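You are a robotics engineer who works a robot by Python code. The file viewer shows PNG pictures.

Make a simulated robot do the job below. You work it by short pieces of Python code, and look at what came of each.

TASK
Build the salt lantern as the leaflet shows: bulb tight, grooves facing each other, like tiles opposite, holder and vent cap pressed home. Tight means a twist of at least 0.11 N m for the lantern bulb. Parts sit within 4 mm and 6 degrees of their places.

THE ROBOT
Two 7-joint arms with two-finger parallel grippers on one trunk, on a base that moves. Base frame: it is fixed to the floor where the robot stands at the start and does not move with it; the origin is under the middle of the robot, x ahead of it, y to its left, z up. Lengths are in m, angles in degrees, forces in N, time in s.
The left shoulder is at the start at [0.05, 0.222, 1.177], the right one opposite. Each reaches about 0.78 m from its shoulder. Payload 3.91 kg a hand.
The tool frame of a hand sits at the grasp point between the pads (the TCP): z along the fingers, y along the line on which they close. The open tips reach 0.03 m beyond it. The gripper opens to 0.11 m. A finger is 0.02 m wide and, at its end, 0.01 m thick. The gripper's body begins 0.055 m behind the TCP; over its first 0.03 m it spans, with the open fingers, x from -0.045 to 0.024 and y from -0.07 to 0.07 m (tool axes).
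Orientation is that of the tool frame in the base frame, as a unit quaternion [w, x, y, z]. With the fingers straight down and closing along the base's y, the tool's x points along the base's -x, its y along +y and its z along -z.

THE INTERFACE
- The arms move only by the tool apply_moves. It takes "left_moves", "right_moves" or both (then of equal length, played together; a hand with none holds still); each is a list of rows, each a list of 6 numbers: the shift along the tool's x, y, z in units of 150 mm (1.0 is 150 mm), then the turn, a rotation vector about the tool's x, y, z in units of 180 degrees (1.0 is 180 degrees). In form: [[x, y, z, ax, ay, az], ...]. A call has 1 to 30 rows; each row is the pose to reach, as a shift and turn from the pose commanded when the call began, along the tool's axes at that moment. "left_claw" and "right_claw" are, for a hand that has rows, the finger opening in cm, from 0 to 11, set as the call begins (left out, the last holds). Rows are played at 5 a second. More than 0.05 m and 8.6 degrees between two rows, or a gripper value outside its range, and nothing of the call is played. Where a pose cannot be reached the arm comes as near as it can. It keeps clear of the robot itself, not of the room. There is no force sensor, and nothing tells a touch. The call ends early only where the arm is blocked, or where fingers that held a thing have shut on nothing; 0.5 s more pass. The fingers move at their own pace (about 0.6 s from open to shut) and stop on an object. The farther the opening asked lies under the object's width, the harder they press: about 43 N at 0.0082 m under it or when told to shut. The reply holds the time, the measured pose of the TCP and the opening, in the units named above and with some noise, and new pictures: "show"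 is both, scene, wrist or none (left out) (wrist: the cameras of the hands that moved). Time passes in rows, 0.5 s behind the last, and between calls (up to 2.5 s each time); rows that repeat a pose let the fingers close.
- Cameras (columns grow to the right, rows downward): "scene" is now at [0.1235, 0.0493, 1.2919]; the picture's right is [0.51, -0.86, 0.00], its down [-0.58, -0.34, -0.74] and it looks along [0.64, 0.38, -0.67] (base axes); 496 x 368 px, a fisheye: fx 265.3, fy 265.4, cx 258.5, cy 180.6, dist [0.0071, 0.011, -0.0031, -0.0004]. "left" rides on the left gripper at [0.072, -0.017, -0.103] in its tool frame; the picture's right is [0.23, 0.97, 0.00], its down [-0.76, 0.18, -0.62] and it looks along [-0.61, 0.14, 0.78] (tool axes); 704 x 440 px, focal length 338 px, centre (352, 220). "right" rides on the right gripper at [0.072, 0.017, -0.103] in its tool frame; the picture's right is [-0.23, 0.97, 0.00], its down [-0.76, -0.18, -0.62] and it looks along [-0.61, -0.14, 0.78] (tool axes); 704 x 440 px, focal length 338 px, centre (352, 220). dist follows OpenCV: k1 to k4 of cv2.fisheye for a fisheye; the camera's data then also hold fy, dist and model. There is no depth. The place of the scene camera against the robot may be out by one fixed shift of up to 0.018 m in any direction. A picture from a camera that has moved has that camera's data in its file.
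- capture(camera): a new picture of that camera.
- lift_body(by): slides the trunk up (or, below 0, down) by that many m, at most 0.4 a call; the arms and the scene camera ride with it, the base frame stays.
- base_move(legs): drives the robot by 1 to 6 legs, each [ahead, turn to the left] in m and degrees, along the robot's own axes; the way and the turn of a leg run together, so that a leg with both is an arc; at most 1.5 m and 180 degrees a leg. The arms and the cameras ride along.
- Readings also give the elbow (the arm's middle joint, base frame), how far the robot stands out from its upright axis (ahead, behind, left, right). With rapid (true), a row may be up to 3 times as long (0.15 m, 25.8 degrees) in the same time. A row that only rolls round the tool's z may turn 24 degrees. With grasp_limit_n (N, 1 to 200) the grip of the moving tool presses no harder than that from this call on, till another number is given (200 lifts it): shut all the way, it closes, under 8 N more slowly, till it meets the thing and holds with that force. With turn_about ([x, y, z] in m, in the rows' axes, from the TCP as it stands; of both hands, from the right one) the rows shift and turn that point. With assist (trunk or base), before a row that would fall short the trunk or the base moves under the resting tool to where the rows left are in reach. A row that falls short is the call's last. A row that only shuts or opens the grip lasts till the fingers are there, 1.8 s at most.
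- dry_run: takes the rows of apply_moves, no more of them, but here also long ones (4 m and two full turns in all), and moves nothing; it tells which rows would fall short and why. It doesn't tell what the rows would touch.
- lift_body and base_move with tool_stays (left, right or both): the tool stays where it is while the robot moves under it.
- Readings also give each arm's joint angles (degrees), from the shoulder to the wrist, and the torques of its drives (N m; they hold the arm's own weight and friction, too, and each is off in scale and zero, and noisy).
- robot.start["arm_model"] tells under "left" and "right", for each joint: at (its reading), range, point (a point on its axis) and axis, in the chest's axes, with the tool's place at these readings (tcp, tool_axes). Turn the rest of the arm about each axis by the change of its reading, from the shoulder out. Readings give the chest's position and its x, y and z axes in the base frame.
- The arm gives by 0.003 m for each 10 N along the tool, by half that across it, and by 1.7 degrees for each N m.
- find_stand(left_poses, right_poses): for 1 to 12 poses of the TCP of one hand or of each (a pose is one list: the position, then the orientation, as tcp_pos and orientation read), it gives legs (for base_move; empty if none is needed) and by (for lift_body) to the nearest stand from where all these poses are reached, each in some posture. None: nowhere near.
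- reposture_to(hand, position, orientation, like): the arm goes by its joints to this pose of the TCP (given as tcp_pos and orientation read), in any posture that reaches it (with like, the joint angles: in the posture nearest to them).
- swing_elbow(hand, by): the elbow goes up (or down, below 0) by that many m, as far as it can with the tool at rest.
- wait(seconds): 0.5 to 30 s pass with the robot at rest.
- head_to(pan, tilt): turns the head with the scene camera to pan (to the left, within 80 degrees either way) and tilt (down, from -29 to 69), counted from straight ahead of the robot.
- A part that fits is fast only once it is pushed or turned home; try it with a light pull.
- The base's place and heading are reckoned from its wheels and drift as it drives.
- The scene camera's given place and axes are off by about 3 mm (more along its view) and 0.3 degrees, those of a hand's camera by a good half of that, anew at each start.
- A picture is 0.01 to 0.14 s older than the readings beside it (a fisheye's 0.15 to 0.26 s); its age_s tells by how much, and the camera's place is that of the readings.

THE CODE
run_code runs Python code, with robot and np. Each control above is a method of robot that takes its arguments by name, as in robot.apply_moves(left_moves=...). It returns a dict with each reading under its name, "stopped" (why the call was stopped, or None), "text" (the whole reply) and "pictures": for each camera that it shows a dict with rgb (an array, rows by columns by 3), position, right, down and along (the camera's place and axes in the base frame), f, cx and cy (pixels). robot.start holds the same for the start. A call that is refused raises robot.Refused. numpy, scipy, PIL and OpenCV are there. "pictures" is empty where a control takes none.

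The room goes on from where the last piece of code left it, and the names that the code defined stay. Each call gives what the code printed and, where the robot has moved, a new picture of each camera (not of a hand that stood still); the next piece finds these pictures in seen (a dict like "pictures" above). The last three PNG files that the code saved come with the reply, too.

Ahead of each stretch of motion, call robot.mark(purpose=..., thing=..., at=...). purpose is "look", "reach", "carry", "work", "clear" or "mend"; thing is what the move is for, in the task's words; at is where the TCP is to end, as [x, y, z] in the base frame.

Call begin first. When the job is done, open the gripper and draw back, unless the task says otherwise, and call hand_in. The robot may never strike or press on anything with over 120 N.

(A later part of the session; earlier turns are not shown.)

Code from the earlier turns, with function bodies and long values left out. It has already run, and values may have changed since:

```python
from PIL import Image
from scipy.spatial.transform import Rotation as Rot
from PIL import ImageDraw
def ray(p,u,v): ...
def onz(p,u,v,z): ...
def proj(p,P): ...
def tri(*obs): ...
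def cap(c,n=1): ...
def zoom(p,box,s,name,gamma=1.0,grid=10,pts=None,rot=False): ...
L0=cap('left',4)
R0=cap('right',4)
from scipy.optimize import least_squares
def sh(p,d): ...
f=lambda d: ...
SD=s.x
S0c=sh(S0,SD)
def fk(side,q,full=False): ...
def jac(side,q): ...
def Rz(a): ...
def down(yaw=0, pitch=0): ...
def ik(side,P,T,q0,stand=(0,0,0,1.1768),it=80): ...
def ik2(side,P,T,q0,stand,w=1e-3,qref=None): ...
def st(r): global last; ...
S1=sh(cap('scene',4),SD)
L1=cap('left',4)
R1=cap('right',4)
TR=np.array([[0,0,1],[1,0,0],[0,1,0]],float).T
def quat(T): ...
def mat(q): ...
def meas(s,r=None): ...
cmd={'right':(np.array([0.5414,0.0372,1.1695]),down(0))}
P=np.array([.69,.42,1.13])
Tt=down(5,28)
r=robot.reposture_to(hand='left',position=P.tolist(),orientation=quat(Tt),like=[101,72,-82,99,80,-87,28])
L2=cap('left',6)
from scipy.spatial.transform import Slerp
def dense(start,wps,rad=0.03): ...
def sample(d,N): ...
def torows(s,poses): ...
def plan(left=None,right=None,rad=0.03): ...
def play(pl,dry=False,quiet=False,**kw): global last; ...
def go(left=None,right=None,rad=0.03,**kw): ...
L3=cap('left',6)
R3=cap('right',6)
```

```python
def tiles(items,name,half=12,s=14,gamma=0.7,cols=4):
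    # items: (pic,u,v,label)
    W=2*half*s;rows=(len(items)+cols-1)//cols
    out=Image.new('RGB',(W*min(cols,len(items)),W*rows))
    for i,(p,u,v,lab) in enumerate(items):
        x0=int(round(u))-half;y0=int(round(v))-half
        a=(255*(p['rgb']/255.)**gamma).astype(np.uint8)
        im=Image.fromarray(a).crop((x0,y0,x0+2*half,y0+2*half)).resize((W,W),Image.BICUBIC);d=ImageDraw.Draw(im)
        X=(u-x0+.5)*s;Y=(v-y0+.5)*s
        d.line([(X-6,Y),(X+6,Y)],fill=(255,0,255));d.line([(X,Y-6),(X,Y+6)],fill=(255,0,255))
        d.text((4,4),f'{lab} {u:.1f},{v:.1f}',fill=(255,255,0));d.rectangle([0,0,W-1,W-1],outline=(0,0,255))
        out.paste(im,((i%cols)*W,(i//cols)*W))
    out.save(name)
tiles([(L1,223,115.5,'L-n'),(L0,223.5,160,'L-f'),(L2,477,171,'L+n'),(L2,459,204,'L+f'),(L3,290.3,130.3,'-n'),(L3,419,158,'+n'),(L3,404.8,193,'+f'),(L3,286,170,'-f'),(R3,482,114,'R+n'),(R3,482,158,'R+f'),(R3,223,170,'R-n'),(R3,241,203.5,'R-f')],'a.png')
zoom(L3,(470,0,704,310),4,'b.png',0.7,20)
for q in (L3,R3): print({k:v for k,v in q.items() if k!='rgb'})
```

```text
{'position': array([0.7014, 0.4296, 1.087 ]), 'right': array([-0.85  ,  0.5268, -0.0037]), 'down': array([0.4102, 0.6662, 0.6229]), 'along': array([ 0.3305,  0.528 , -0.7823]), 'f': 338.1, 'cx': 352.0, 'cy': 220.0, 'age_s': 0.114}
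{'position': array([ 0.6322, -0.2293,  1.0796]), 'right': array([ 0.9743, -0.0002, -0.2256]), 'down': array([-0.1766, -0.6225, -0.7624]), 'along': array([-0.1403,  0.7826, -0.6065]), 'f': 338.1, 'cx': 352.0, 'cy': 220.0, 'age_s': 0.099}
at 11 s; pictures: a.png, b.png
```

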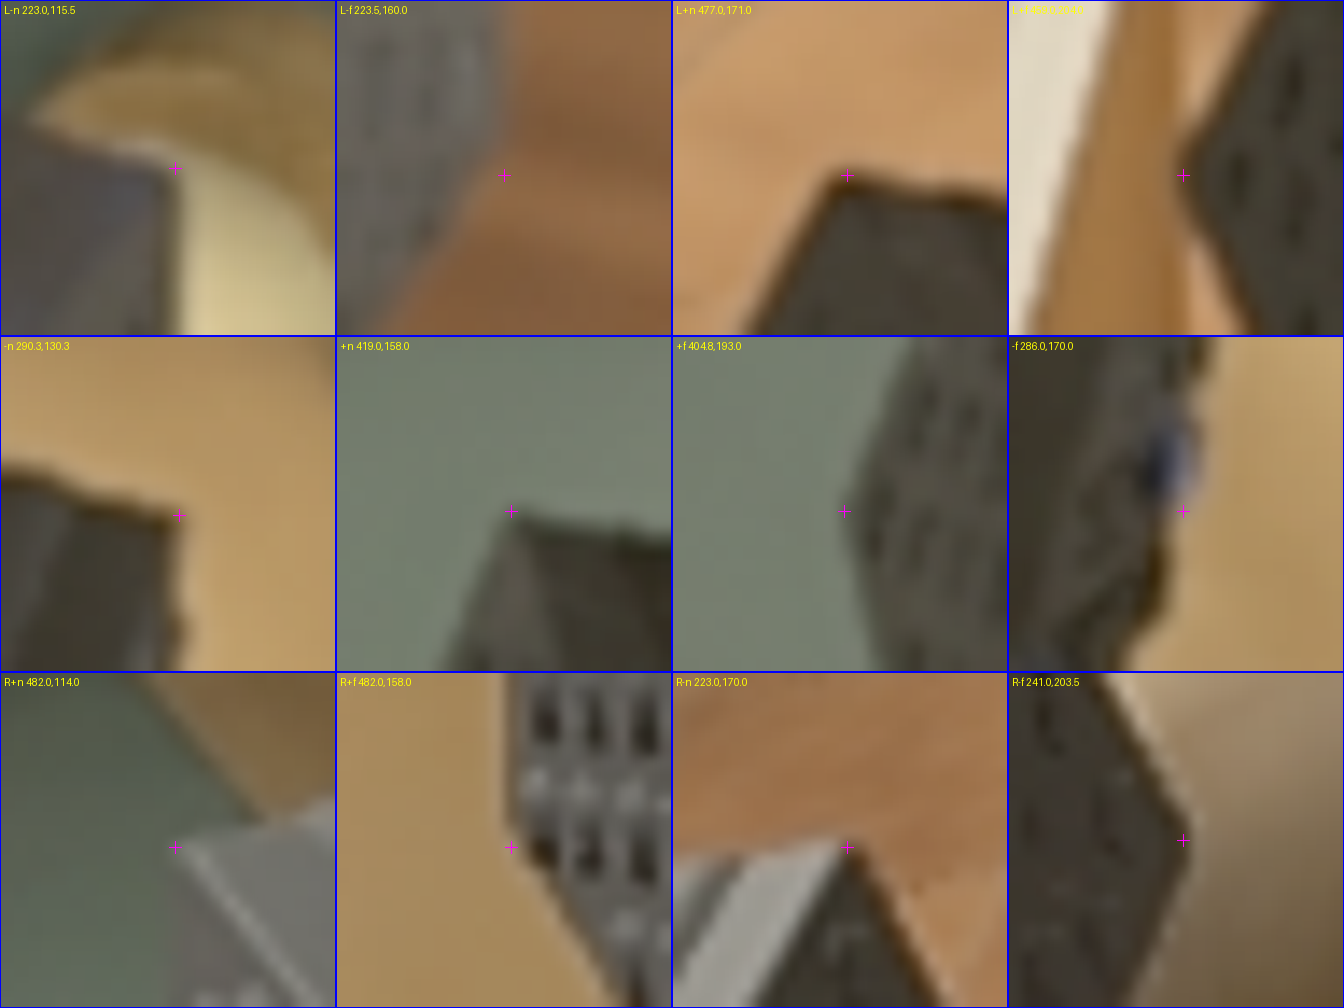

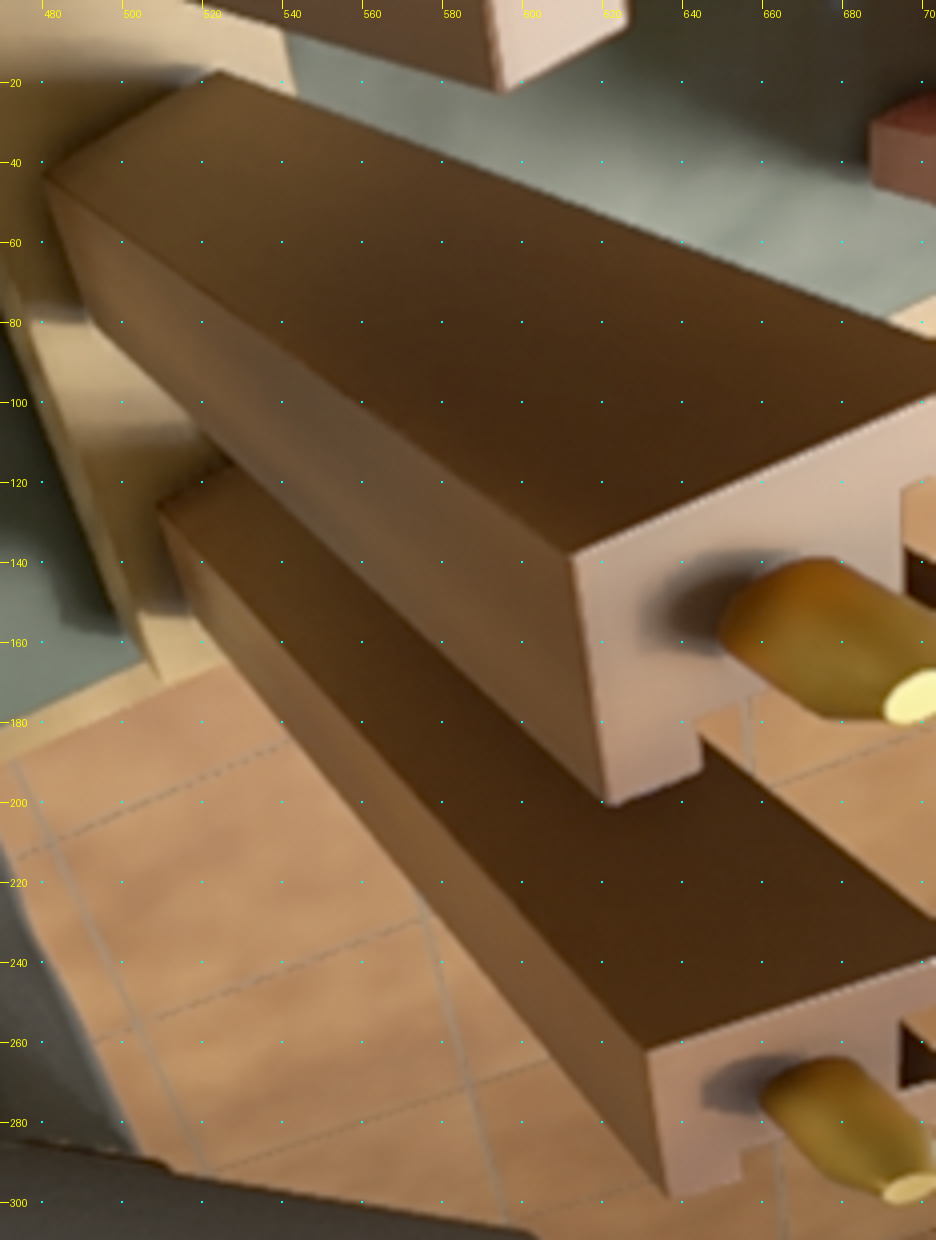

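```python
PIC={'L0':L0,'L1':L1,'L2':L2,'L3':L3,'R0':R0,'R1':R1,'R3':R3,'S0':S0c,'S1':S1}
OBS=[]
def ob(name,**kw):
    for k,v in kw.items(): OBS.append((name,k,v[0],v[1],v[2] if len(v)>2 else 0.4))
ob('bNL',R0=(459.7,183.8),R1=(453.2,11.7),R3=(309.8,164.2),S0=(319.7,189.3))
ob('bFL',R0=(460.8,245.8),R1=(455.8,123.6),L1=(131.8,106.2),R3=(404.3,145.2),S0=(336.5,160.8))
ob('bFR',R0=(386.3,257),R1=(359,143),R3=(418.2,203.7),S0=(380.7,177))
ob('bNR',R0=(373.7,198.5),R1=(336.7,40),L0=(37.3,154.7),R3=(296.4,224.6),S0=(370.3,209))
ob('bC',R0=(420,223.5),R1=(400.7,85.2),L1=(54.5,29.6),R3=(356,180.7),S0=(352.2,183))
ob('bFLc',R1=(472.5,136),L1=(153.7,128),R3=(419.5,134.2))
ob('bNRc',R0=(357,189.5),L0=(13,135.5),R1=(312.7,23),R3=(273.5,241.8))
ob('bFRc',R1=(346.5,160),R3=(445,213.2))
ob('rNL',R0=(634.3,99.5),L0=(311.5,158.3),R3=(277.2,112.4),S0=(227,177),S1=(163.7,241.6))
ob('rFL',R0=(609.8,185.8),L0=(298,234.7),R1=(660.2,10.9),L1=(325.3,80.6),R3=(344.3,96.9),S0=(254,149.7),S1=(202.6,201.3))
ob('rFR',L0=(207.5,218.7),R1=(531.4,41.9),L1=(200.9,50.6),R3=(343,126.1),S0=(297.3,164.5),S1=(252,225))
ob('rNR',R0=(524.5,122,.7),R3=(263,143.8),S0=(274,196))
ob('rFRc',R1=(512.7,64),L1=(182.7,65.3),R3=(357,128.5,.7))
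ob('mat',R0=(492,96,.7),L0=(189,96,.7),R3=(251.3,175.3,.7))
ob('hold',L1=(426,238.5,1),L2=(444.7,10.3,.7),L3=(350.4,121),R3=(426.3,43.2,.6))
ob('knob',R1=(691,139,.7),L1=(357.5,216,.7),R3=(425.7,57,.7))
def nomcam(side):
    sg=1 if side=='left' else -1
    a=np.array([-.6063,.1415*sg,.7825]);rr=np.array([.2273*sg,.9738,0]);a/=np.linalg.norm(a);rr-=a*(a@rr);rr/=np.linalg.norm(rr)
    return dict(position=np.array([.0725,-.0168*sg,-.1028]),right=rr,down=np.cross(a,rr),along=a,f=338.1,cx=352.,cy=220.)
FING=[('L',1,-.055,223,115.5),('L',-1,-.055,223.5,158),('L',1,.055,475.8,170.7),('L',-1,.055,458.4,203.5),('L',1,-.0275,290.3,130.3),('L',1,.0275,419,157.8),('L',-1,.0275,404.8,193),
('R',1,.055,481.7,113.8),('R',-1,.055,481.6,157),('R',1,-.055,223.2,169.4),('R',-1,-.055,241.8,203.5)]
def adj(p,*es):
    q=dict(p);C=np.array([p['right'],p['down'],p['along']]).T;U,_,Vt=np.linalg.svd(C);C=U@Vt;o=np.array(p['position'],float)
    for e in es:
        o=o+C@e[:3]*1e-3;C=C@Rot.from_rotvec(np.radians(e[3:6])).as_matrix()
    q['position']=o;q['right'],q['down'],q['along']=C.T;q['cx']=p['cx']-.5;q['cy']=p['cy']-.5
    return q
def BA(verbose=True):
    names=sorted({o[0] for o in OBS});pics=sorted({o[1] for o in OBS})
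    X0=np.array([tri(*[(PIC[o[1]],o[2],o[3]) for o in OBS if o[0]==n])[0] for n in names])*1000
    def un(x):
        M={c:x[6*i:6*i+6] for i,c in enumerate('LRS')};E={k:x[23+6*i:29+6*i] for i,k in enumerate(pics)}
        return M,x[18:20],x[20:23],E,dict(zip(names,x[23+6*len(pics):].reshape(-1,3)/1000))
    def f(x):
        M,fg,s0,E,X=un(x);C={k:adj(PIC[k],E[k],M[k[0]]) for k in pics};res=[]
        for n,k,u,v,sg in OBS:
            P=X[n]
            if k[1:]=='0': P=Rz(s0[2])@P+[s0[0]*1e-3,s0[1]*1e-3,0]
            res+=list((proj(C[k],P)[0]-[u,v])/sg)
        N={'L':adj(nomcam('left'),M['L']),'R':adj(nomcam('right'),M['R'])}
        for c,sx,y,u,v in FING: res+=list((proj(N[c],[sx*(10+fg[0])*1e-3,y,(30+fg[1])*1e-3])[0]-[u,v])/.8)
        for c in 'LR': res+=list(M[c]/[1.5,1.5,2,.2,.2,.2])
        res+=list(M['S']/[6,6,6,.3,.3,.3])+list(fg/[1.5,1])+list(s0/[3,3,.2])
        for k in pics: res+=list(E[k]/[.7,.7,.7,.1,.1,.1])
        return np.array(res)
    s=least_squares(f,np.concatenate([np.zeros(23+6*len(pics)),X0.ravel()]))
    M,fg,s0,E,X=un(s.x)
    if verbose:
        print('cost',2*s.cost,len(s.fun)-len(s.x),'fing',fg,'s0',s0)
        for k in M: print(k,M[k].round(2))
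        for k in E: print(k,E[k].round(2))
        for k in X: print(k,X[k])
        print('fingres',(s.fun[2*len(OBS):2*len(OBS)+2*len(FING)]*.8).round(1))
        for o,rs in zip(OBS,s.fun[:2*len(OBS)].reshape(-1,2)):
            if np.abs(rs).max()>2: print(o,rs)
    return M,E,X
MNT,EP,LM=BA()
```

```text
cost 40.219675958343245 106 fing [-0.4426 -1.0474] s0 [ 0.317  -1.1177  0.0616]
L [ 0.43  0.9   0.36  0.07 -0.18 -0.06]
R [ 0.37  0.36  3.34 -0.09  0.07 -0.02]
S [-0.51 -4.24  0.11 -0.07  0.01  0.33]
L0 [ 0.26  0.01 -0.23  0.01  0.01 -0.01]
L1 [-0.39  0.02 -0.53  0.02 -0.07 -0.05]
L2 [ 0.28 -0.05 -0.11  0.01  0.03  0.02]
L3 [-0.41 -0.3  -0.09  0.02 -0.03 -0.01]
R0 [-0.04  0.2   0.05 -0.04 -0.03  0.02]
R1 [ 0.26 -0.44 -0.15  0.05  0.03  0.03]
R3 [ 0.65  0.14  0.31 -0.01  0.06 -0.01]
S0 [ 0.07  0.07  0.01 -0.03  0.01  0.02]
S1 [-0.08 -0.13 -0.    0.02 -0.01  0.01]
bC [0.5949 0.0799 0.8883]
bFL [0.6535 0.1368 0.8884]
bFLc [0.6739 0.1559 0.8886]
bFR [0.6516 0.0207 0.8884]
bFRc [0.671  0.0003 0.8888]
bNL [0.5378 0.1387 0.8884]
bNR [0.5358 0.0226 0.8885]
bNRc [0.5162 0.0036 0.888 ]
hold [0.742  0.4913 0.9076]
knob [0.7243 0.395  0.9092]
mat [0.4384 0.1859 0.8645]
rFL [0.5803 0.3278 0.8969]
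rFR [0.5803 0.2117 0.8965]
rFRc [0.5976 0.1947 0.8964]
rNL [0.4644 0.3276 0.8966]
rNR [0.464  0.2119 0.8963]
fingres [ 0.3  0.2 -0.  -0.6  0.5 -0.4 -0.   0.7  1.4  0.2 -1.1 -0.1 -0.9  0.3 -0.1  0.1 -0.3 -0.5  0.   0.1 -0.1  0.4]
at 11 s; pictures: none, as the robot has not moved
```

```python
C={k:adj(PIC[k],EP[k],MNT[k[0]]) for k in EP}
TC=adj(nomcam('left'),MNT['L'])
def lcam(p,pose=None):
    P,T=pose or cmd['left'];q=dict(TC);q['rgb']=p['rgb'];q['position']=P+T@TC['position']
    for k in ('right','down','along'): q[k]=T@TC[k]
    return q
print('holder in tool',onz(TC,350.4,121,.0774),onz(lcam(L3),350.4,121,.9076), 'dia',np.linalg.norm(onz(TC,323.3,119,.0784)-onz(TC,378.3,119,.0784)),'bore',np.linalg.norm(onz(TC,335.7,121,.0774)-onz(TC,365.3,121,.0774)))
print('post1 top corner',tri((C['L1'],367.5,227),(C['R3'],380.5,1.5)),tri((C['L1'],375,206.7),(C['R3'],366.3,6.3)))
print('post1 bot corner',tri((C['L1'],368.7,144.7),(C['R3'],380,83.7)))
for z in (1.0,1.003):
  for u,v in [(613,138),(621.5,201),(645,192),(643.5,180),(695,122),(631.5,262.5),(636.5,299),(595,23)]: print(onz(C['L3'],u,v,z))
for u,v in [(480.5,43),(525,17),(493,81),(509,126)]: print('bot',onz(C['L3'],u,v,.882))
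for u,v in [(367.5,227),(375,206.7),(381.7,208),(380.7,213),(393.5,215),(394.3,210.3),(401.3,211.3),(400,217.7),(393,217),(390,227),(395.5,227.5),(394,232.5)]: print('p1',onz(C['L1'],u,v,1.002))
print('hole edge',onz(C['L1'],34.7,20,.8884),[onz(C['L1'],46.5,17,z) for z in (.88,.876,.872)])
print('ctr hole dia',onz(C['R3'],341.8,184,.8884),onz(C['R3'],370,178,.8884))
```

```text
holder in tool [-0.0003 -0.0007  0.0774] [0.7432 0.4919 0.9076] dia 0.030496706394316366 bore 0.01638466833317343
post1 top corner (array([0.6626, 0.3877, 1.0057]), [0.4, 0.4]) (array([0.6403, 0.3885, 1.0044]), [0.2, 0.2])
post1 bot corner (array([0.6411, 0.3878, 0.8854]), [0.0, 0.0])
[0.6625 0.5019 1.    ]
[0.6628 0.5265 1.    ]
[0.6563 0.5265 1.    ]
[0.6564 0.5214 1.    ]
[0.6435 0.5082 1.    ]
[0.6627 0.5587 1.    ]
[0.6629 0.5829 1.    ]
[0.6625 0.4694 1.    ]
[0.6638 0.4994 1.003 ]
[0.6641 0.5232 1.003 ]
[0.6579 0.5232 1.003 ]
[0.6579 0.5183 1.003 ]
[0.6455 0.5055 1.003 ]
[0.664  0.5542 1.003 ]
[0.6642 0.5776 1.003 ]
[0.6639 0.468  1.003 ]
bot [0.6639 0.5    0.882 ]
bot [0.6401 0.5002 0.882 ]
bot [0.6642 0.5233 0.882 ]
bot [0.6641 0.5556 0.882 ]
p1 [0.6651 0.3886 1.002 ]
p1 [0.6417 0.389  1.002 ]
p1 [0.6418 0.395  1.002 ]
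p1 [0.6472 0.3957 1.002 ]
p1 [0.6467 0.4072 1.002 ]
p1 [0.6417 0.4063 1.002 ]
p1 [0.6413 0.4125 1.002 ]
p1 [0.6483 0.4136 1.002 ]
p1 [0.6489 0.4074 1.002 ]
p1 [0.6604 0.4082 1.002 ]
p1 [0.6599 0.4132 1.002 ]
p1 [0.6658 0.4137 1.002 ]
hole edge [0.5906 0.065  0.8884] [array([0.5882, 0.0699, 0.88  ]), array([0.5894, 0.067 , 0.876 ]), array([0.5906, 0.0641, 0.872 ])]
ctr hole dia [0.5792 0.079  0.8884] [0.6099 0.0799 0.8884]
at 11 s; pictures: none, as the robot has not moved
```

```python
def hold(n=1,side='left',**kw): return play({side:[cmd[side]]*n},**kw)
robot.mark(purpose='reach',thing='holder',at=[0.743,0.492,0.915])
go(left=[([.743,.492,.915],down(45),.025)])
hold(1,left_claw=0,grasp_limit_n=40)
L4=cap('left',6)
zoom(L4,(270,110,430,260),7,'a.png',0.8,10)
```

```text
left t 11.8 N 4 pos [0.7438 0.4924 0.9161] err mm [0.8 0.4 1.1] deg [-0.11 -0.04  0.18] w 0.055 
   q [78.8, 47.7, -82.2, 39.4, 85.8, -83.7, 36.4] tq [14.24, 2.42, 4.13, 0.71, -0.08, 0.1, 0.08] chest [0.2025, -0.0001, 1.1774]
left t 12.4 N 1 pos [0.7426 0.4927 0.9145] err mm [-0.4  0.7 -0.5] deg [-0.11 -0.04  0.18] w 0.0282 
   q [78.7, 47.8, -82.1, 39.5, 85.7, -83.7, 36.4] tq [15.23, 1.42, 3.76, 0.22, 0.01, -0.05, 0.05] chest [0.2024, 0.0, 1.1774]
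at 12 s; pictures: scene, right, left, a.png
```

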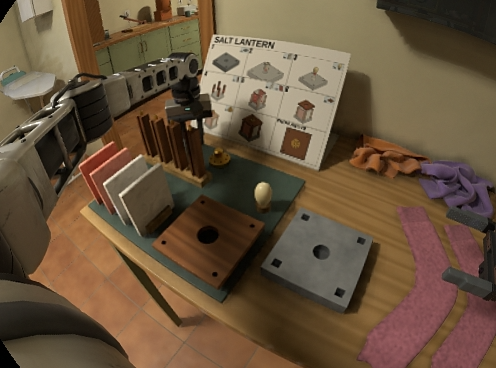

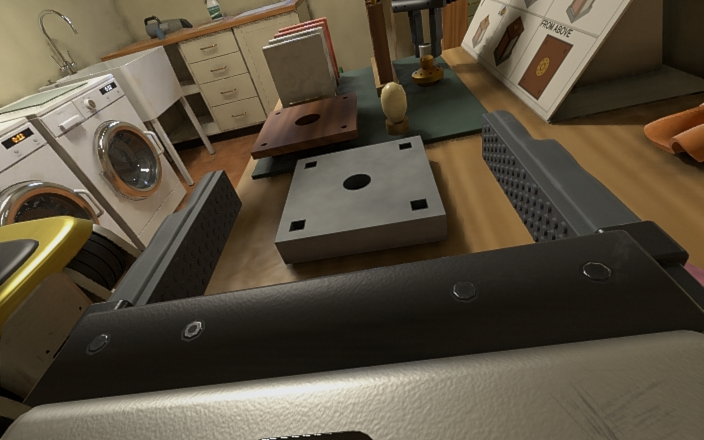

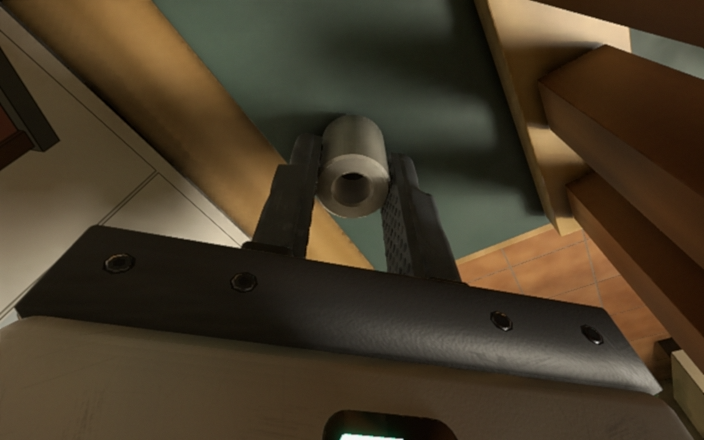

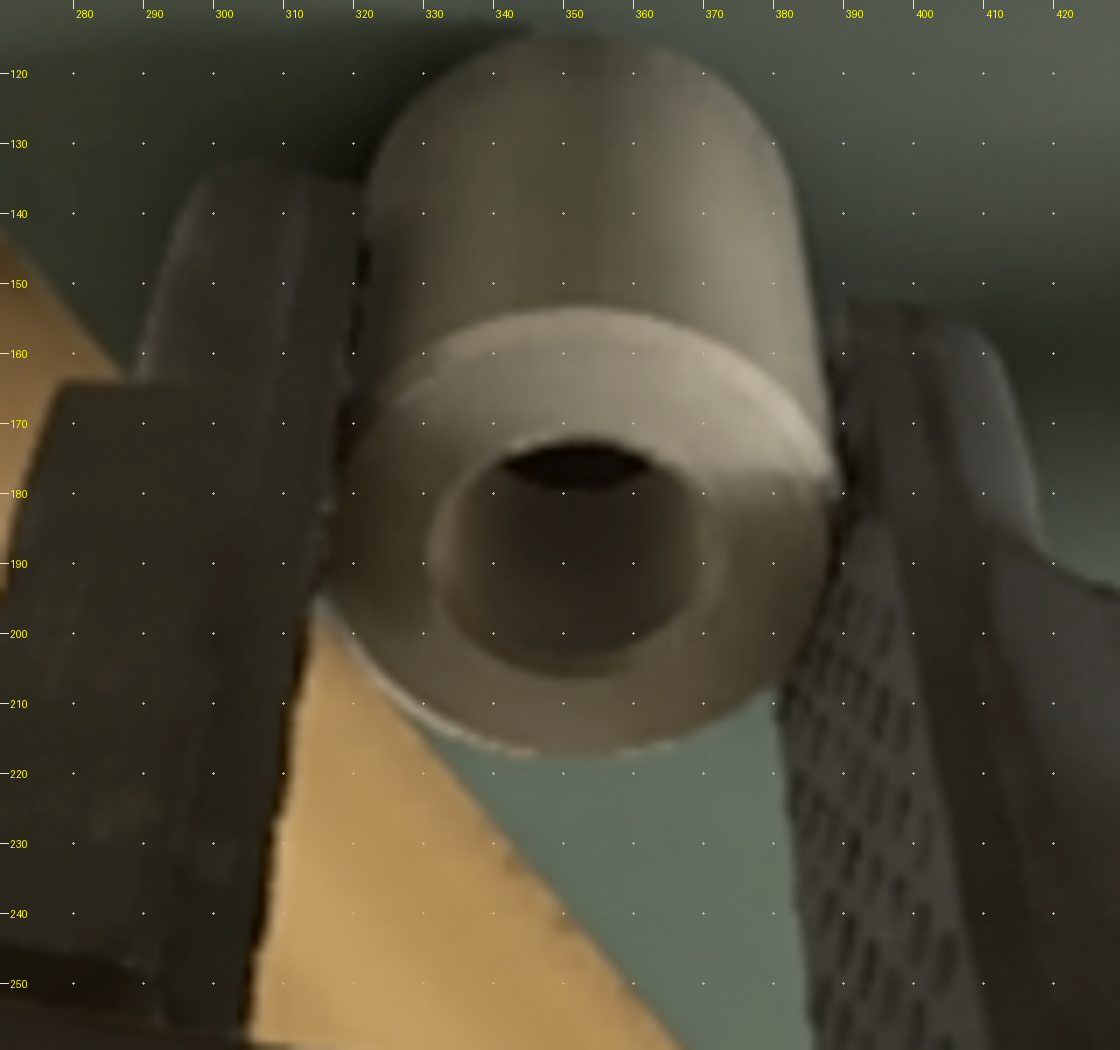

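```python
def circ(c,r,n=48,T=np.eye(3)):
    a=np.linspace(0,2*np.pi,n+1);return np.array(c)+r*np.stack([np.cos(a),np.sin(a),0*a],1)@T.T
def view(p,box,s,name,lines=(),gamma=0.7,grid=10):
    zoom(p,box,s,name,gamma,grid);im=Image.open(name);d=ImageDraw.Draw(im)
    for i,l in enumerate(lines):
        uv=(proj(p,l)-box[:2]+.5)*s;d.line([tuple(x) for x in uv],fill=[(255,0,255),(0,255,0),(0,200,255)][0],width=1)
    im.save(name)
def rcam(n=6):
    p=cap('right',n);q=dict(C['R3']);q['rgb']=p['rgb'];return q
BC=np.array([.5947,.0797,.8884])
robot.mark(purpose='carry',thing='holder',at=[0.5947,0.0797,0.926])
go(left=[([.743,.492,1.02],down(45),.035),([.73,.31,1.03],down(45)),([.5947,.0797,1.02],down(45)),([.5947,.0797,.972],down(45),.025)],rad=.04)
L5=cap('left',6);R5=rcam()
P,T_=cmd['left']
ls=[circ(BC,.0155),circ(P+[0,0,-.0074],.015),circ(P+[0,0,-.051],.015)]
view(lcam(L5),(270,60,430,230),7,'a.png',ls)
view(R5,(280,60,440,240),6,'b.png',ls)
```

```text
STOPPED time_s: 13.6
left_tcp_pos: [0.7413, 0.4618, 1.0191]
left_orientation: [0.004, -0.383, 0.924, -0.001]
left_grip_width: 0.0
left_joint angles: [88.7, 51.1, -79.1, 51.5, 83.1, -96.9, 44.9]
left_joint torques: [14.56, 0.24, 4.81, 0.14, 0.0, -0.07, -0.04]
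left_elbow: [0.4549, 0.4434, 1.1756]
right_tcp_pos: [0.6163, -0.1254, 1.0082]
right_orientation: [-0.5, 0.499, 0.5, 0.501]
right_grip_width: 0.1099
right_joint angles: [46.6, 59.2, -65.6, 98.4, -15.0, 54.0, -103.2]
right_joint torques: [9.82, 4.03, 5.7, 2.41, 0.76, 0.21, 0.02]
right_elbow: [0.3801, -0.4685, 1.0679]
left joints allow a turn about the tool's z of: [210.0, -120.0]
trunk travel left (down, up): [-0.419, 0.063]
robot x, y, heading: [0.2006, -0.0023, 0.0]
stands out: [0.595, 0.293, 0.519, 0.538]
chest position: [0.2023, -0.0004, 1.1774]
chest axes: [[1.0, 0.0, 0.0002], [0.0, 1.0, 0.0003], [-0.0002, -0.0003, 1.0]]
head pan, tilt: [30.5, 42.0]
stopped in row 4 (left hand): the held thing left the tool; the commanded pose is now the measured one
left t 13.6 N 16 pos [0.7413 0.4618 1.0191] err mm [146.6 382.1  47.1] deg [ 0.07 -0.47  0.03] w 0.0 
   q [88.7, 51.1, -79.1, 51.5, 83.1, -96.9, 44.9] tq [14.56, 0.24, 4.81, 0.14, 0.0, -0.07, -0.04] chest [0.2023, -0.0004, 1.1774]
Traceback (most recent call last):
  File "code20", line 13, in <module>
    go(left=[([.743,.492,1.02],down(45),.035),([.73,.31,1.03],down(45)),([.5947,.0797,1.02],down(45)),([.5947,.0797,.972],down(45),.025)],rad=.04)
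    ~~^^^^^^^^^^^^^^^^^^^^^^^^^^^^^^^^^^^^^^^^^^^^^^^^^^^^^^^^^^^^^^^^^^^^^^^^^^^^^^^^^^^^^^^^^^^^^^^^^^^^^^^^^^^^^^^^^^^^^^^^^^^^^^^^^^^^^^^^^^^^
  File "code14", line 49, in go
    def go(left=None,right=None,rad=0.03,**kw): return play(plan(left,right,rad),**kw)
                                                       ~~~~^^^^^^^^^^^^^^^^^^^^^^^^^^^
  File "code14", line 47, in play
    if r['stopped']: raise RuntimeError('stopped')
                     ^^^^^^^^^^^^^^^^^^^^^^^^^^^^^
RuntimeError: stopped
at 14 s; pictures: scene, right, left
```

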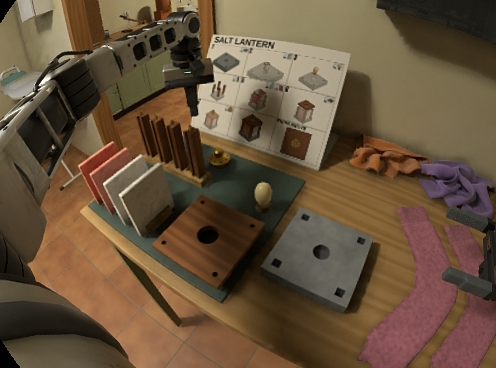

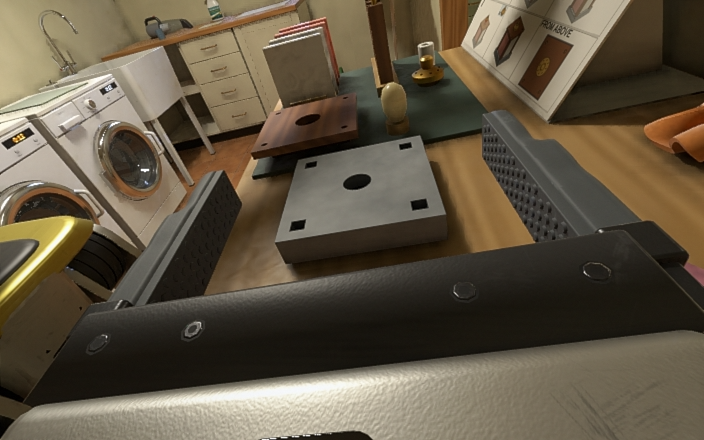

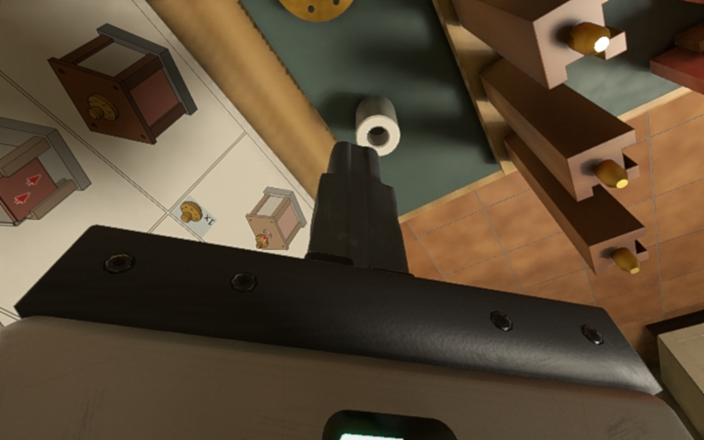

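```python
cmd['left']=meas('left')
L5=cap('left',6);R5=rcam()
P=np.array([.743,.492,.915])
view(lcam(L4,(P,down(45))),(270,100,430,260),7,'a.png',[circ(P+[0,0,-.0074],.015),circ(P+[0,0,-.051],.015)])
H=np.array([.743,.492,.9076])
view(lcam(L5),(320,70,440,190),9,'b.png',[circ(H,.015),circ(H+[0,0,-.0436],.015)])
view(R5,(390,20,470,100),12,'c.png',[circ(H,.015),circ(H+[0,0,-.0436],.015)])
```

```text
at 14 s; pictures: a.png, b.png, c.png
```

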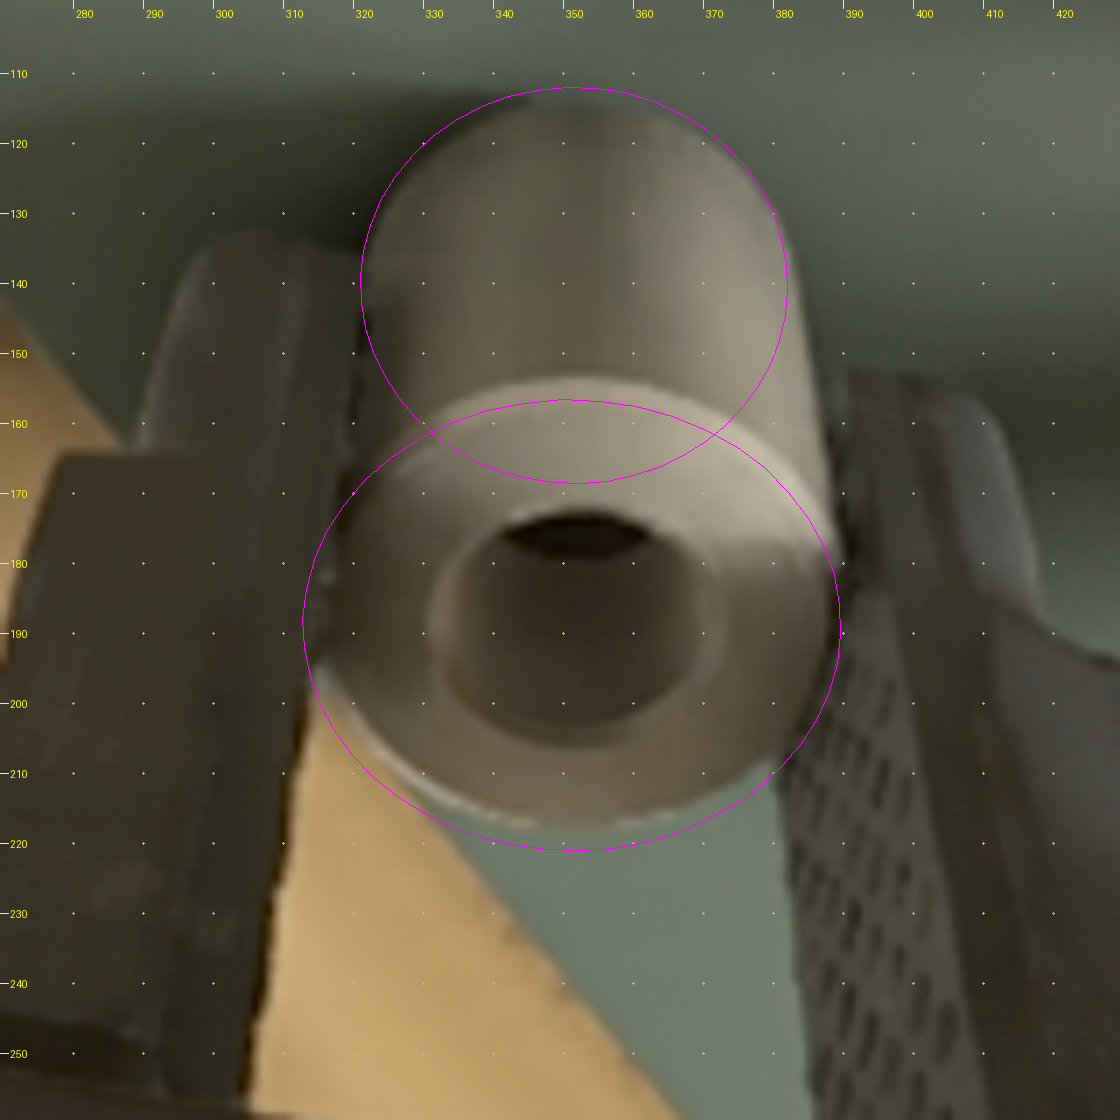

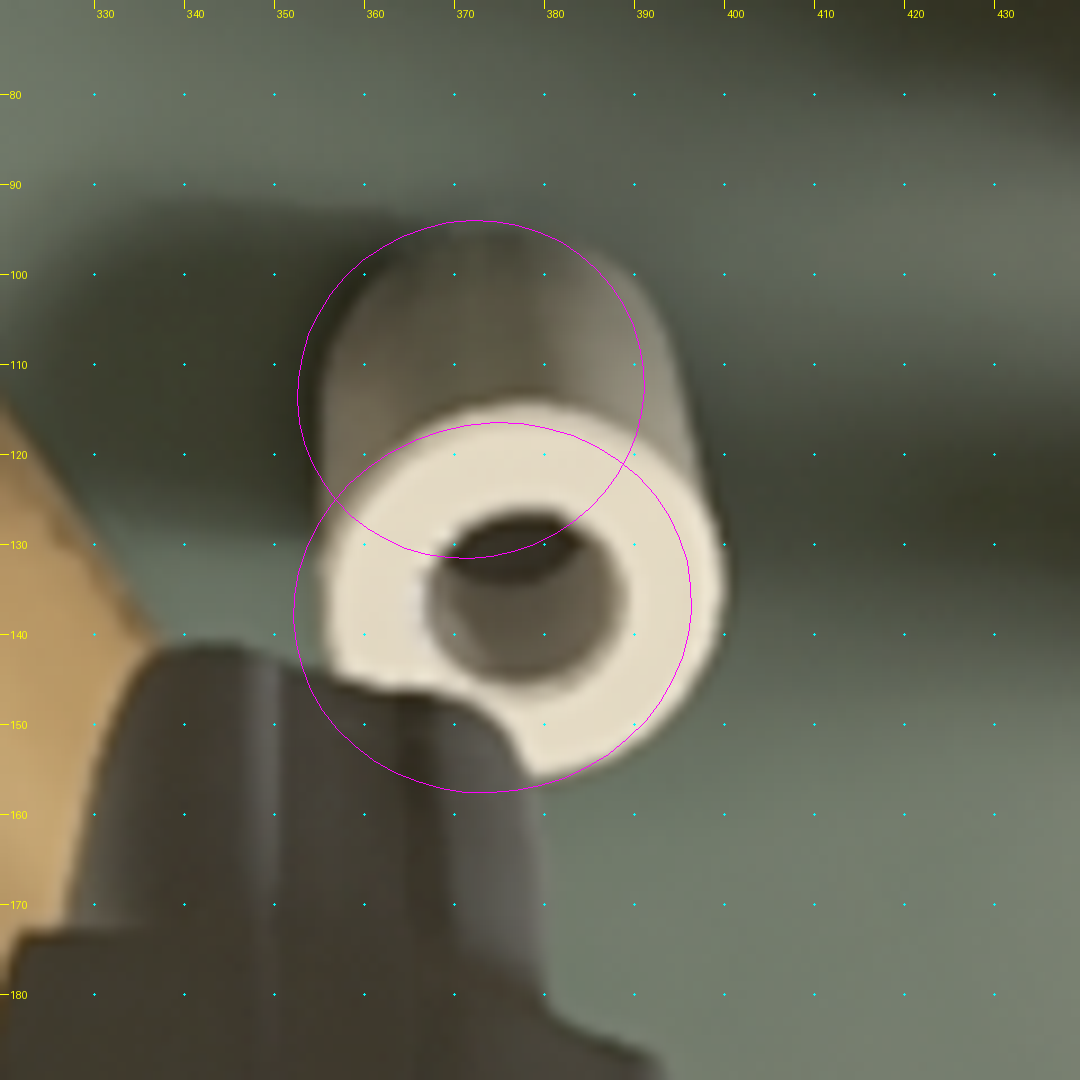

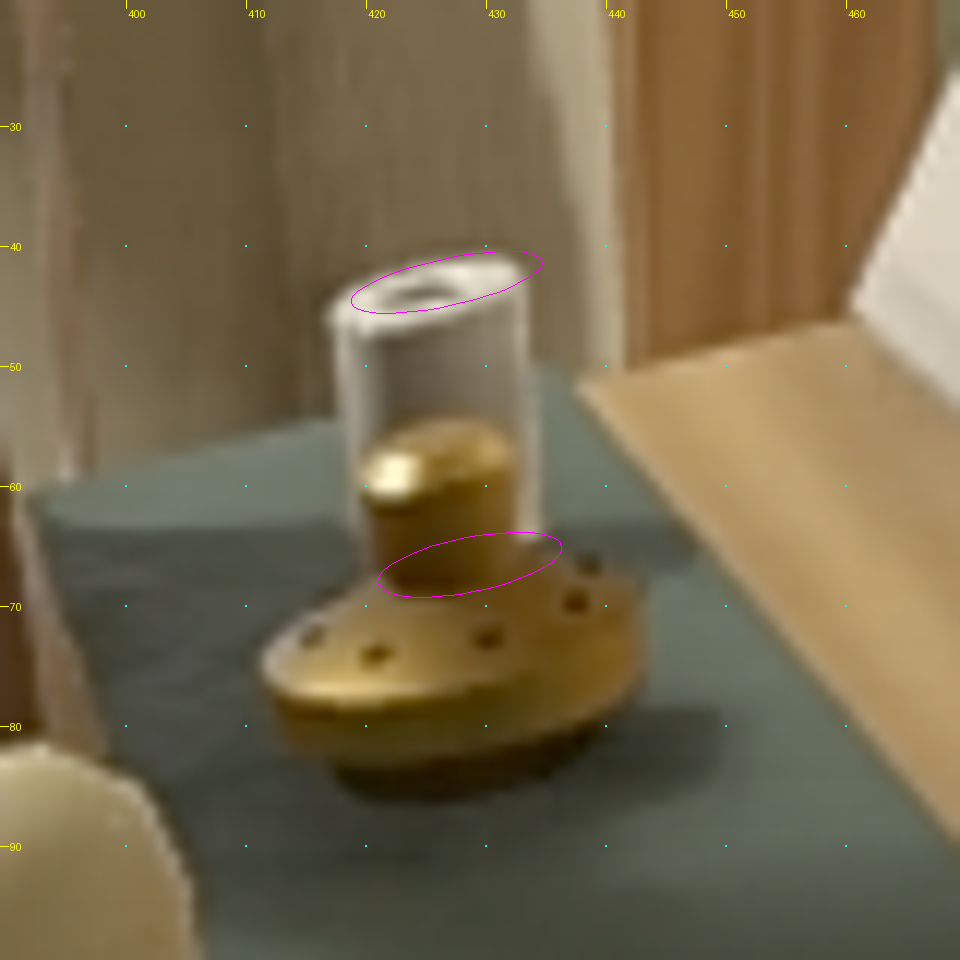

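```python
view(C['L1'],(25,0,85,60),18,'a.png',[circ(BC,.0155)]+[circ(BC-[0,0,d],.0155) for d in (.010,.018)],gamma=.5)
print([onz(C['L1'],u,v,z)-BC for u,v in [(46.4,18),(50,31),(56,40)] for z in (.8764,.8744,.8724)])
print(tri((lcam(L5),377.8,136.3),(R5,424.8,44)),onz(lcam(L5),377.8,136.3,.906))
zoom(C['L1'],(25,0,85,60),18,'b.png',.5,5)
```

```text
[array([-0.0045, -0.0128, -0.012 ]), array([-0.0039, -0.0142, -0.014 ]), array([-0.0033, -0.0157, -0.016 ]), array([ 0.0064, -0.0129, -0.012 ]), array([ 0.0071, -0.0143, -0.014 ]), array([ 0.0078, -0.0158, -0.016 ]), array([ 0.0135, -0.0096, -0.012 ]), array([ 0.0142, -0.0111, -0.014 ]), array([ 0.0149, -0.0126, -0.016 ])]
(array([0.74  , 0.4928, 0.9065]), [0.6, 0.6]) [0.7406 0.493  0.906 ]
at 14 s; pictures: a.png, b.png
```

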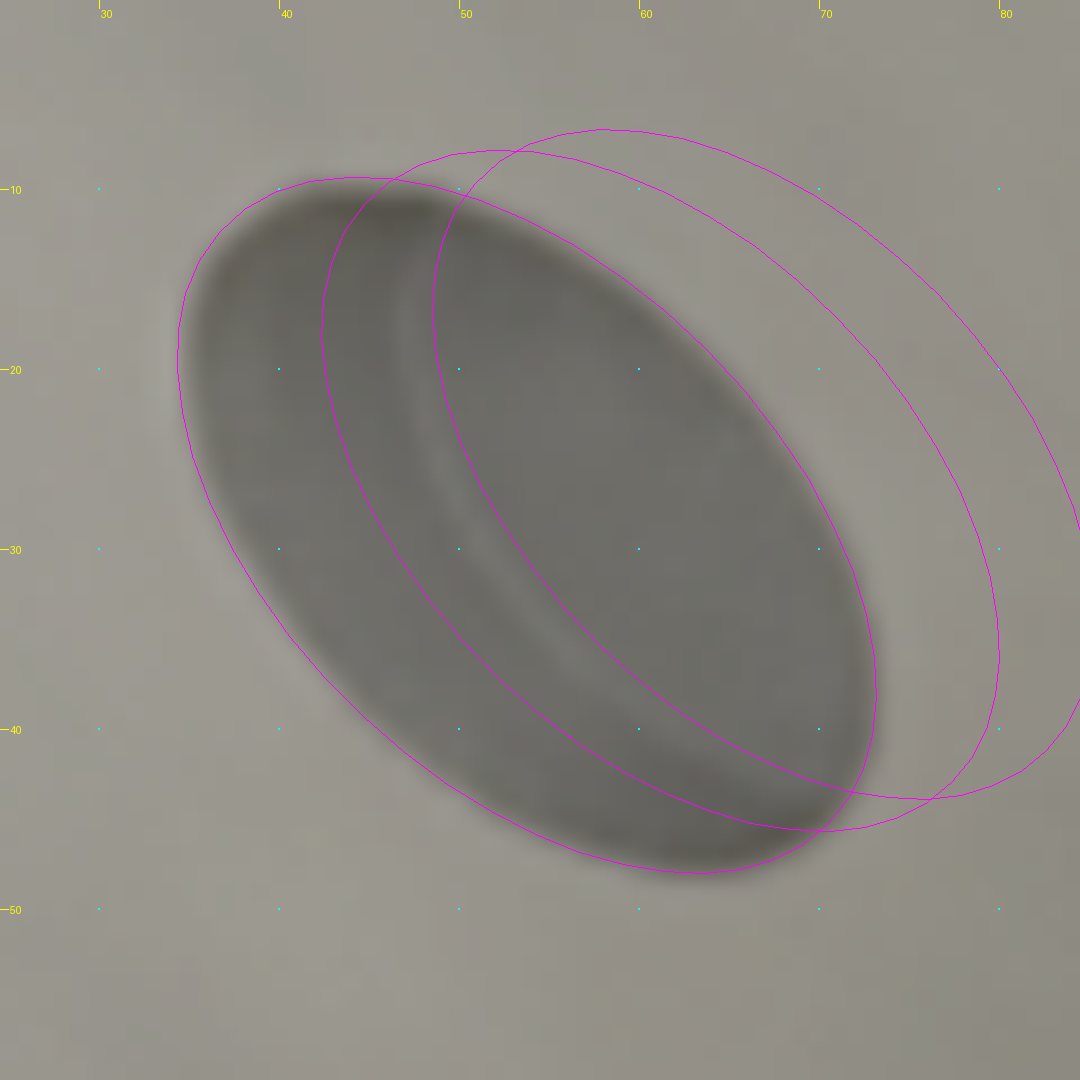

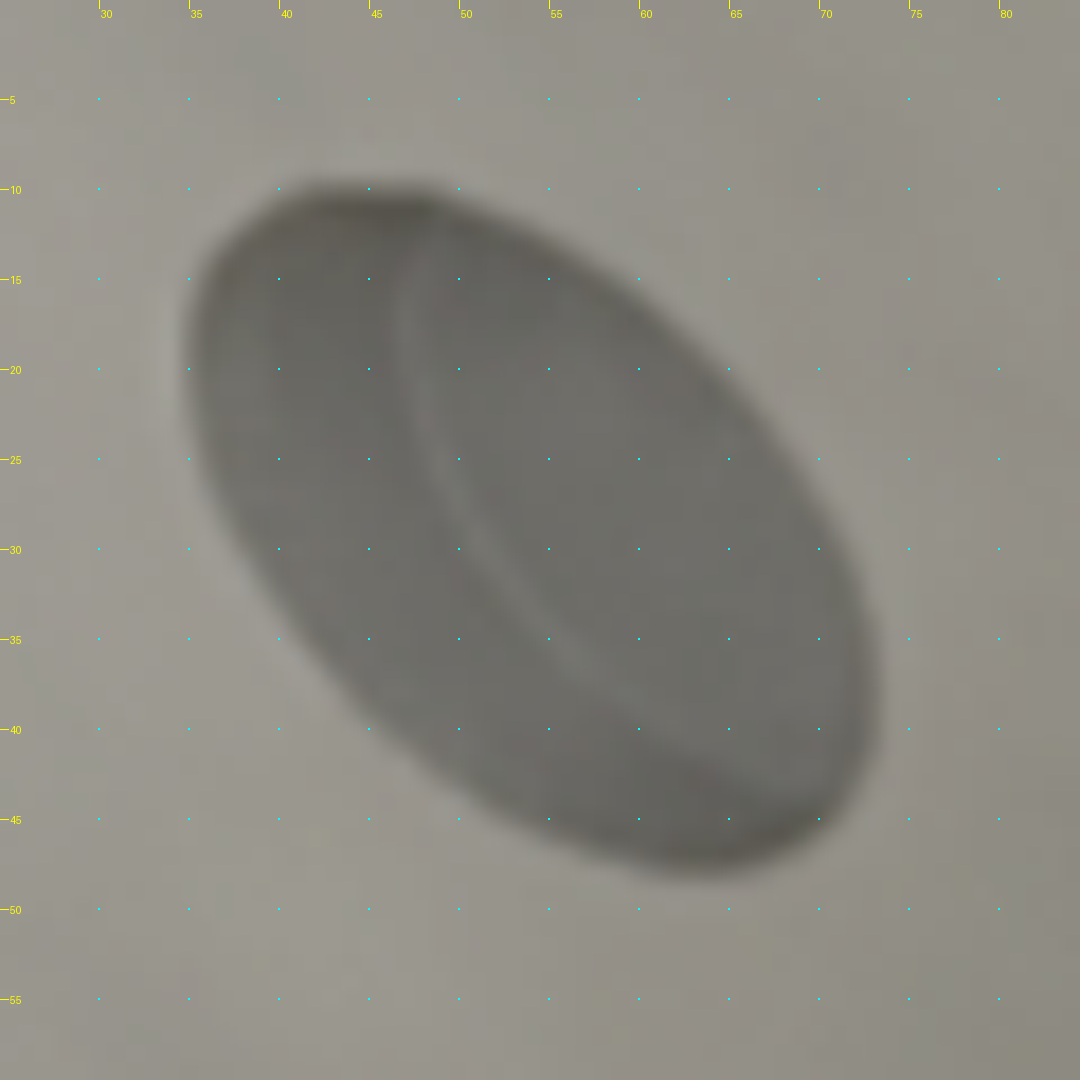

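```python
robot.mark(purpose='mend',thing='holder',at=[0.7405,0.493,0.9115])
go(left=[([.7405,.493,.975],down(45),.03),([.7405,.493,.9115],down(45),.02)],left_claw=5,grasp_limit_n=200,rad=.02)
hold(1,left_claw=0)
L6=cap('left',4);R6=rcam()
robot.mark(purpose='carry',thing='holder',at=[0.5947,0.0797,0.92])
go(left=[([.7405,.493,.9265],down(45),.006)])
L7=cap('left',4);R7=rcam()
tiles([(L6,352,170,'grip'),(L7,352,170,'lift'),(R6,425,60,'grip'),(R7,425,60,'lift')],'a.png',half=60,s=5,cols=2)
```

```text
left t 15.2 N 6 pos [0.7399 0.4935 0.9125] err mm [-0.6  0.5  1. ] deg [-0.02 -0.26  0.18] w 0.0499 
   q [76.5, 48.6, -77.7, 40.8, 82.7, -84.5, 36.7] tq [14.45, 2.39, 4.12, 0.79, -0.03, 0.06, 0.03] chest [0.2024, 0.0, 1.1774]
left t 15.8 N 1 pos [0.7401 0.4935 0.913 ] err mm [-0.4  0.5  1.5] deg [-0.34  0.23  0.18] w 0.0281 
   q [76.7, 48.1, -77.7, 39.9, 82.7, -84.9, 36.3] tq [15.03, 1.93, 3.92, 0.5, -0.05, -0.07, 0.08] chest [0.2023, 0.0, 1.1774]
left t 16.9 N 4 pos [0.739  0.4933 0.9271] err mm [-1.5  0.3  0.6] deg [-0.24  0.27  0.03] w 0.0281 
   q [78.1, 48.8, -77.3, 41.1, 82.3, -86.7, 36.8] tq [15.52, 2.47, 4.12, 1.01, -0.04, -0.12, 0.06] chest [0.2025, 0.0, 1.1774]
at 17 s; pictures: scene, right, left, a.png
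```

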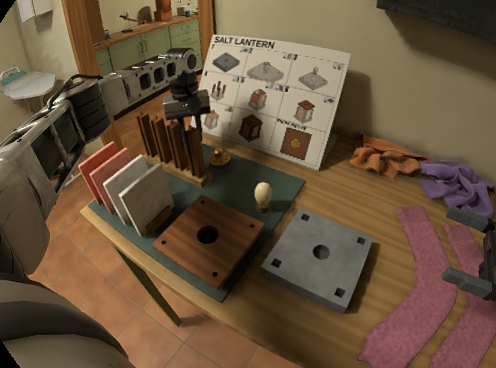

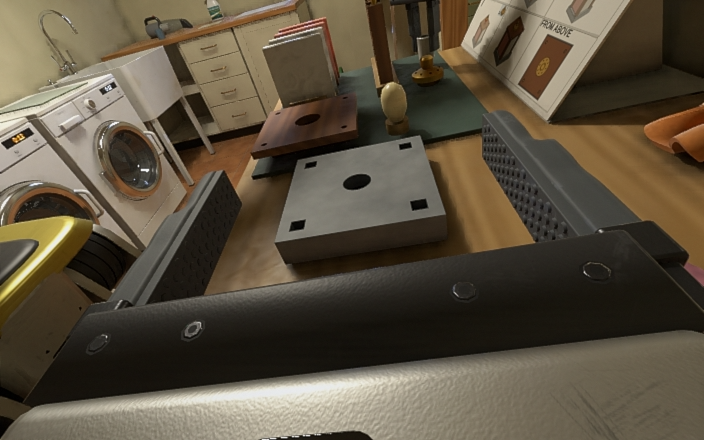

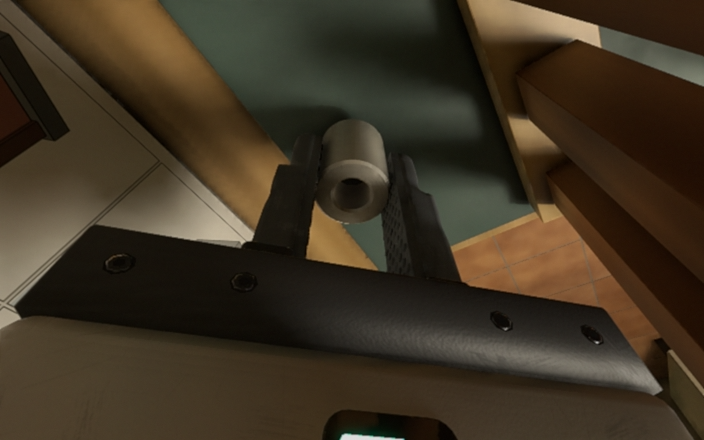

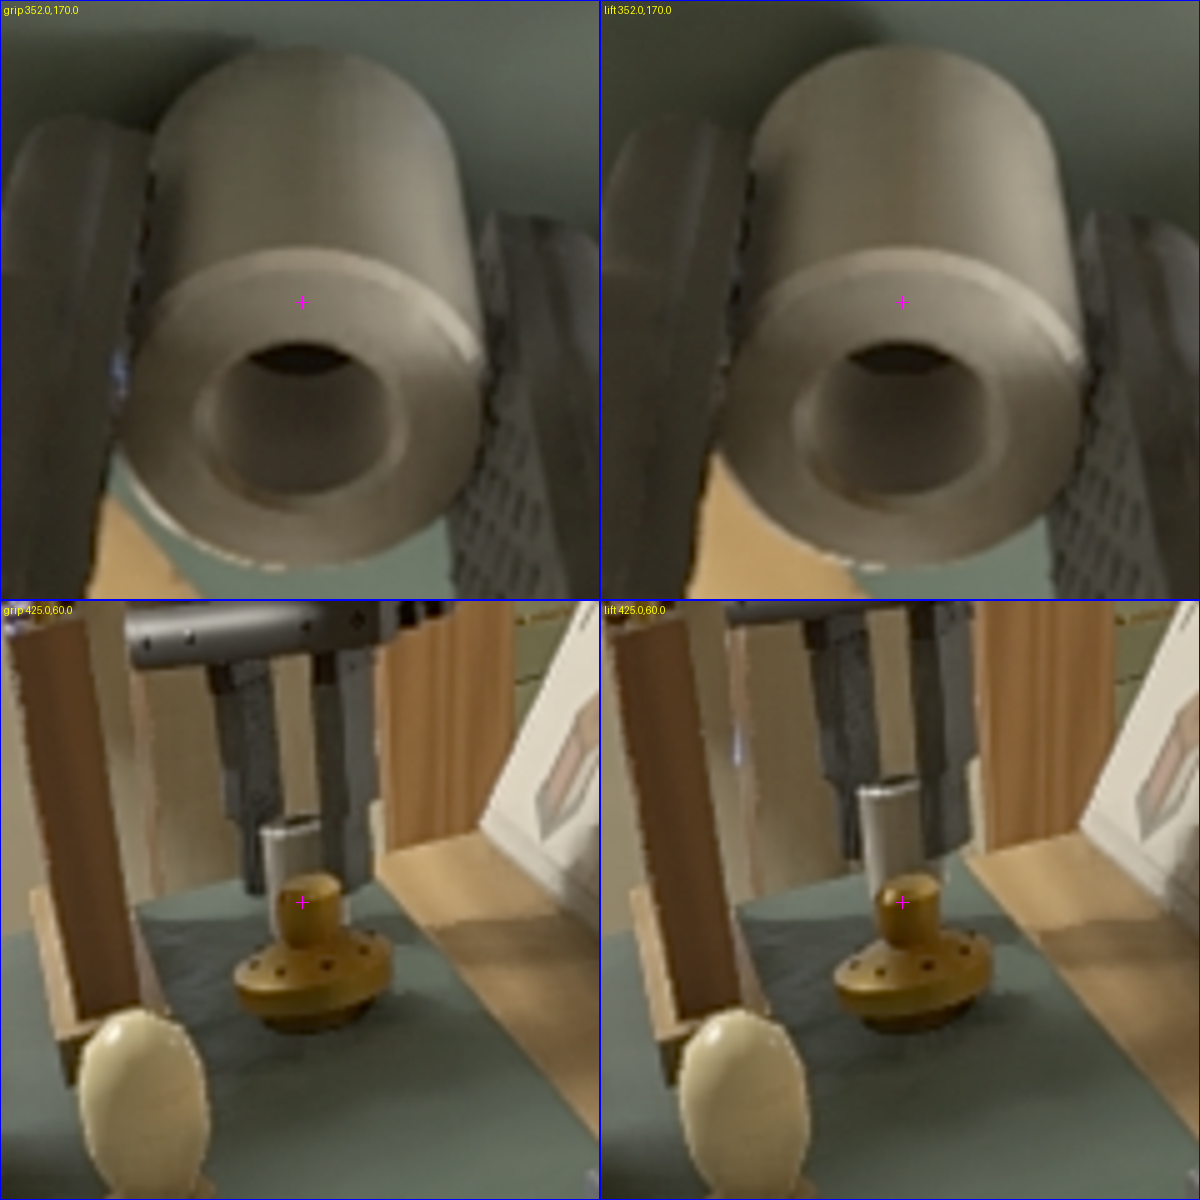

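```python
go(left=[([.742,.493,1.0],down(45),.025),([.73,.31,1.01],down(45),.04),([.5947,.0797,1.005],down(45),.04),([.5947,.0797,.962],down(45),.02)],rad=.03)
L8=cap('left',6);R8=rcam()
P,T_=cmd['left']
ls=[circ(BC,.0153),circ(P+[0,0,-.008],.015),circ(P+[0,0,-.0455],.015)]
view(lcam(L8),(270,60,430,230),7,'a.png',ls)
view(R8,(300,80,420,210),9,'b.png',ls)
```

```text
left t 20.7 N 17 pos [0.5947 0.0799 0.9621] err mm [0.  0.2 0.1] deg [-0.26  0.02  0.18] w 0.0281 
   q [80.4, 30.8, -83.0, 109.4, 83.1, -94.4, 123.0] tq [12.89, 0.32, 6.12, 0.82, -0.13, 0.1, 0.01] chest [0.2017, -0.0001, 1.1734]
at 21 s; pictures: scene, right, left, a.png, b.png
```

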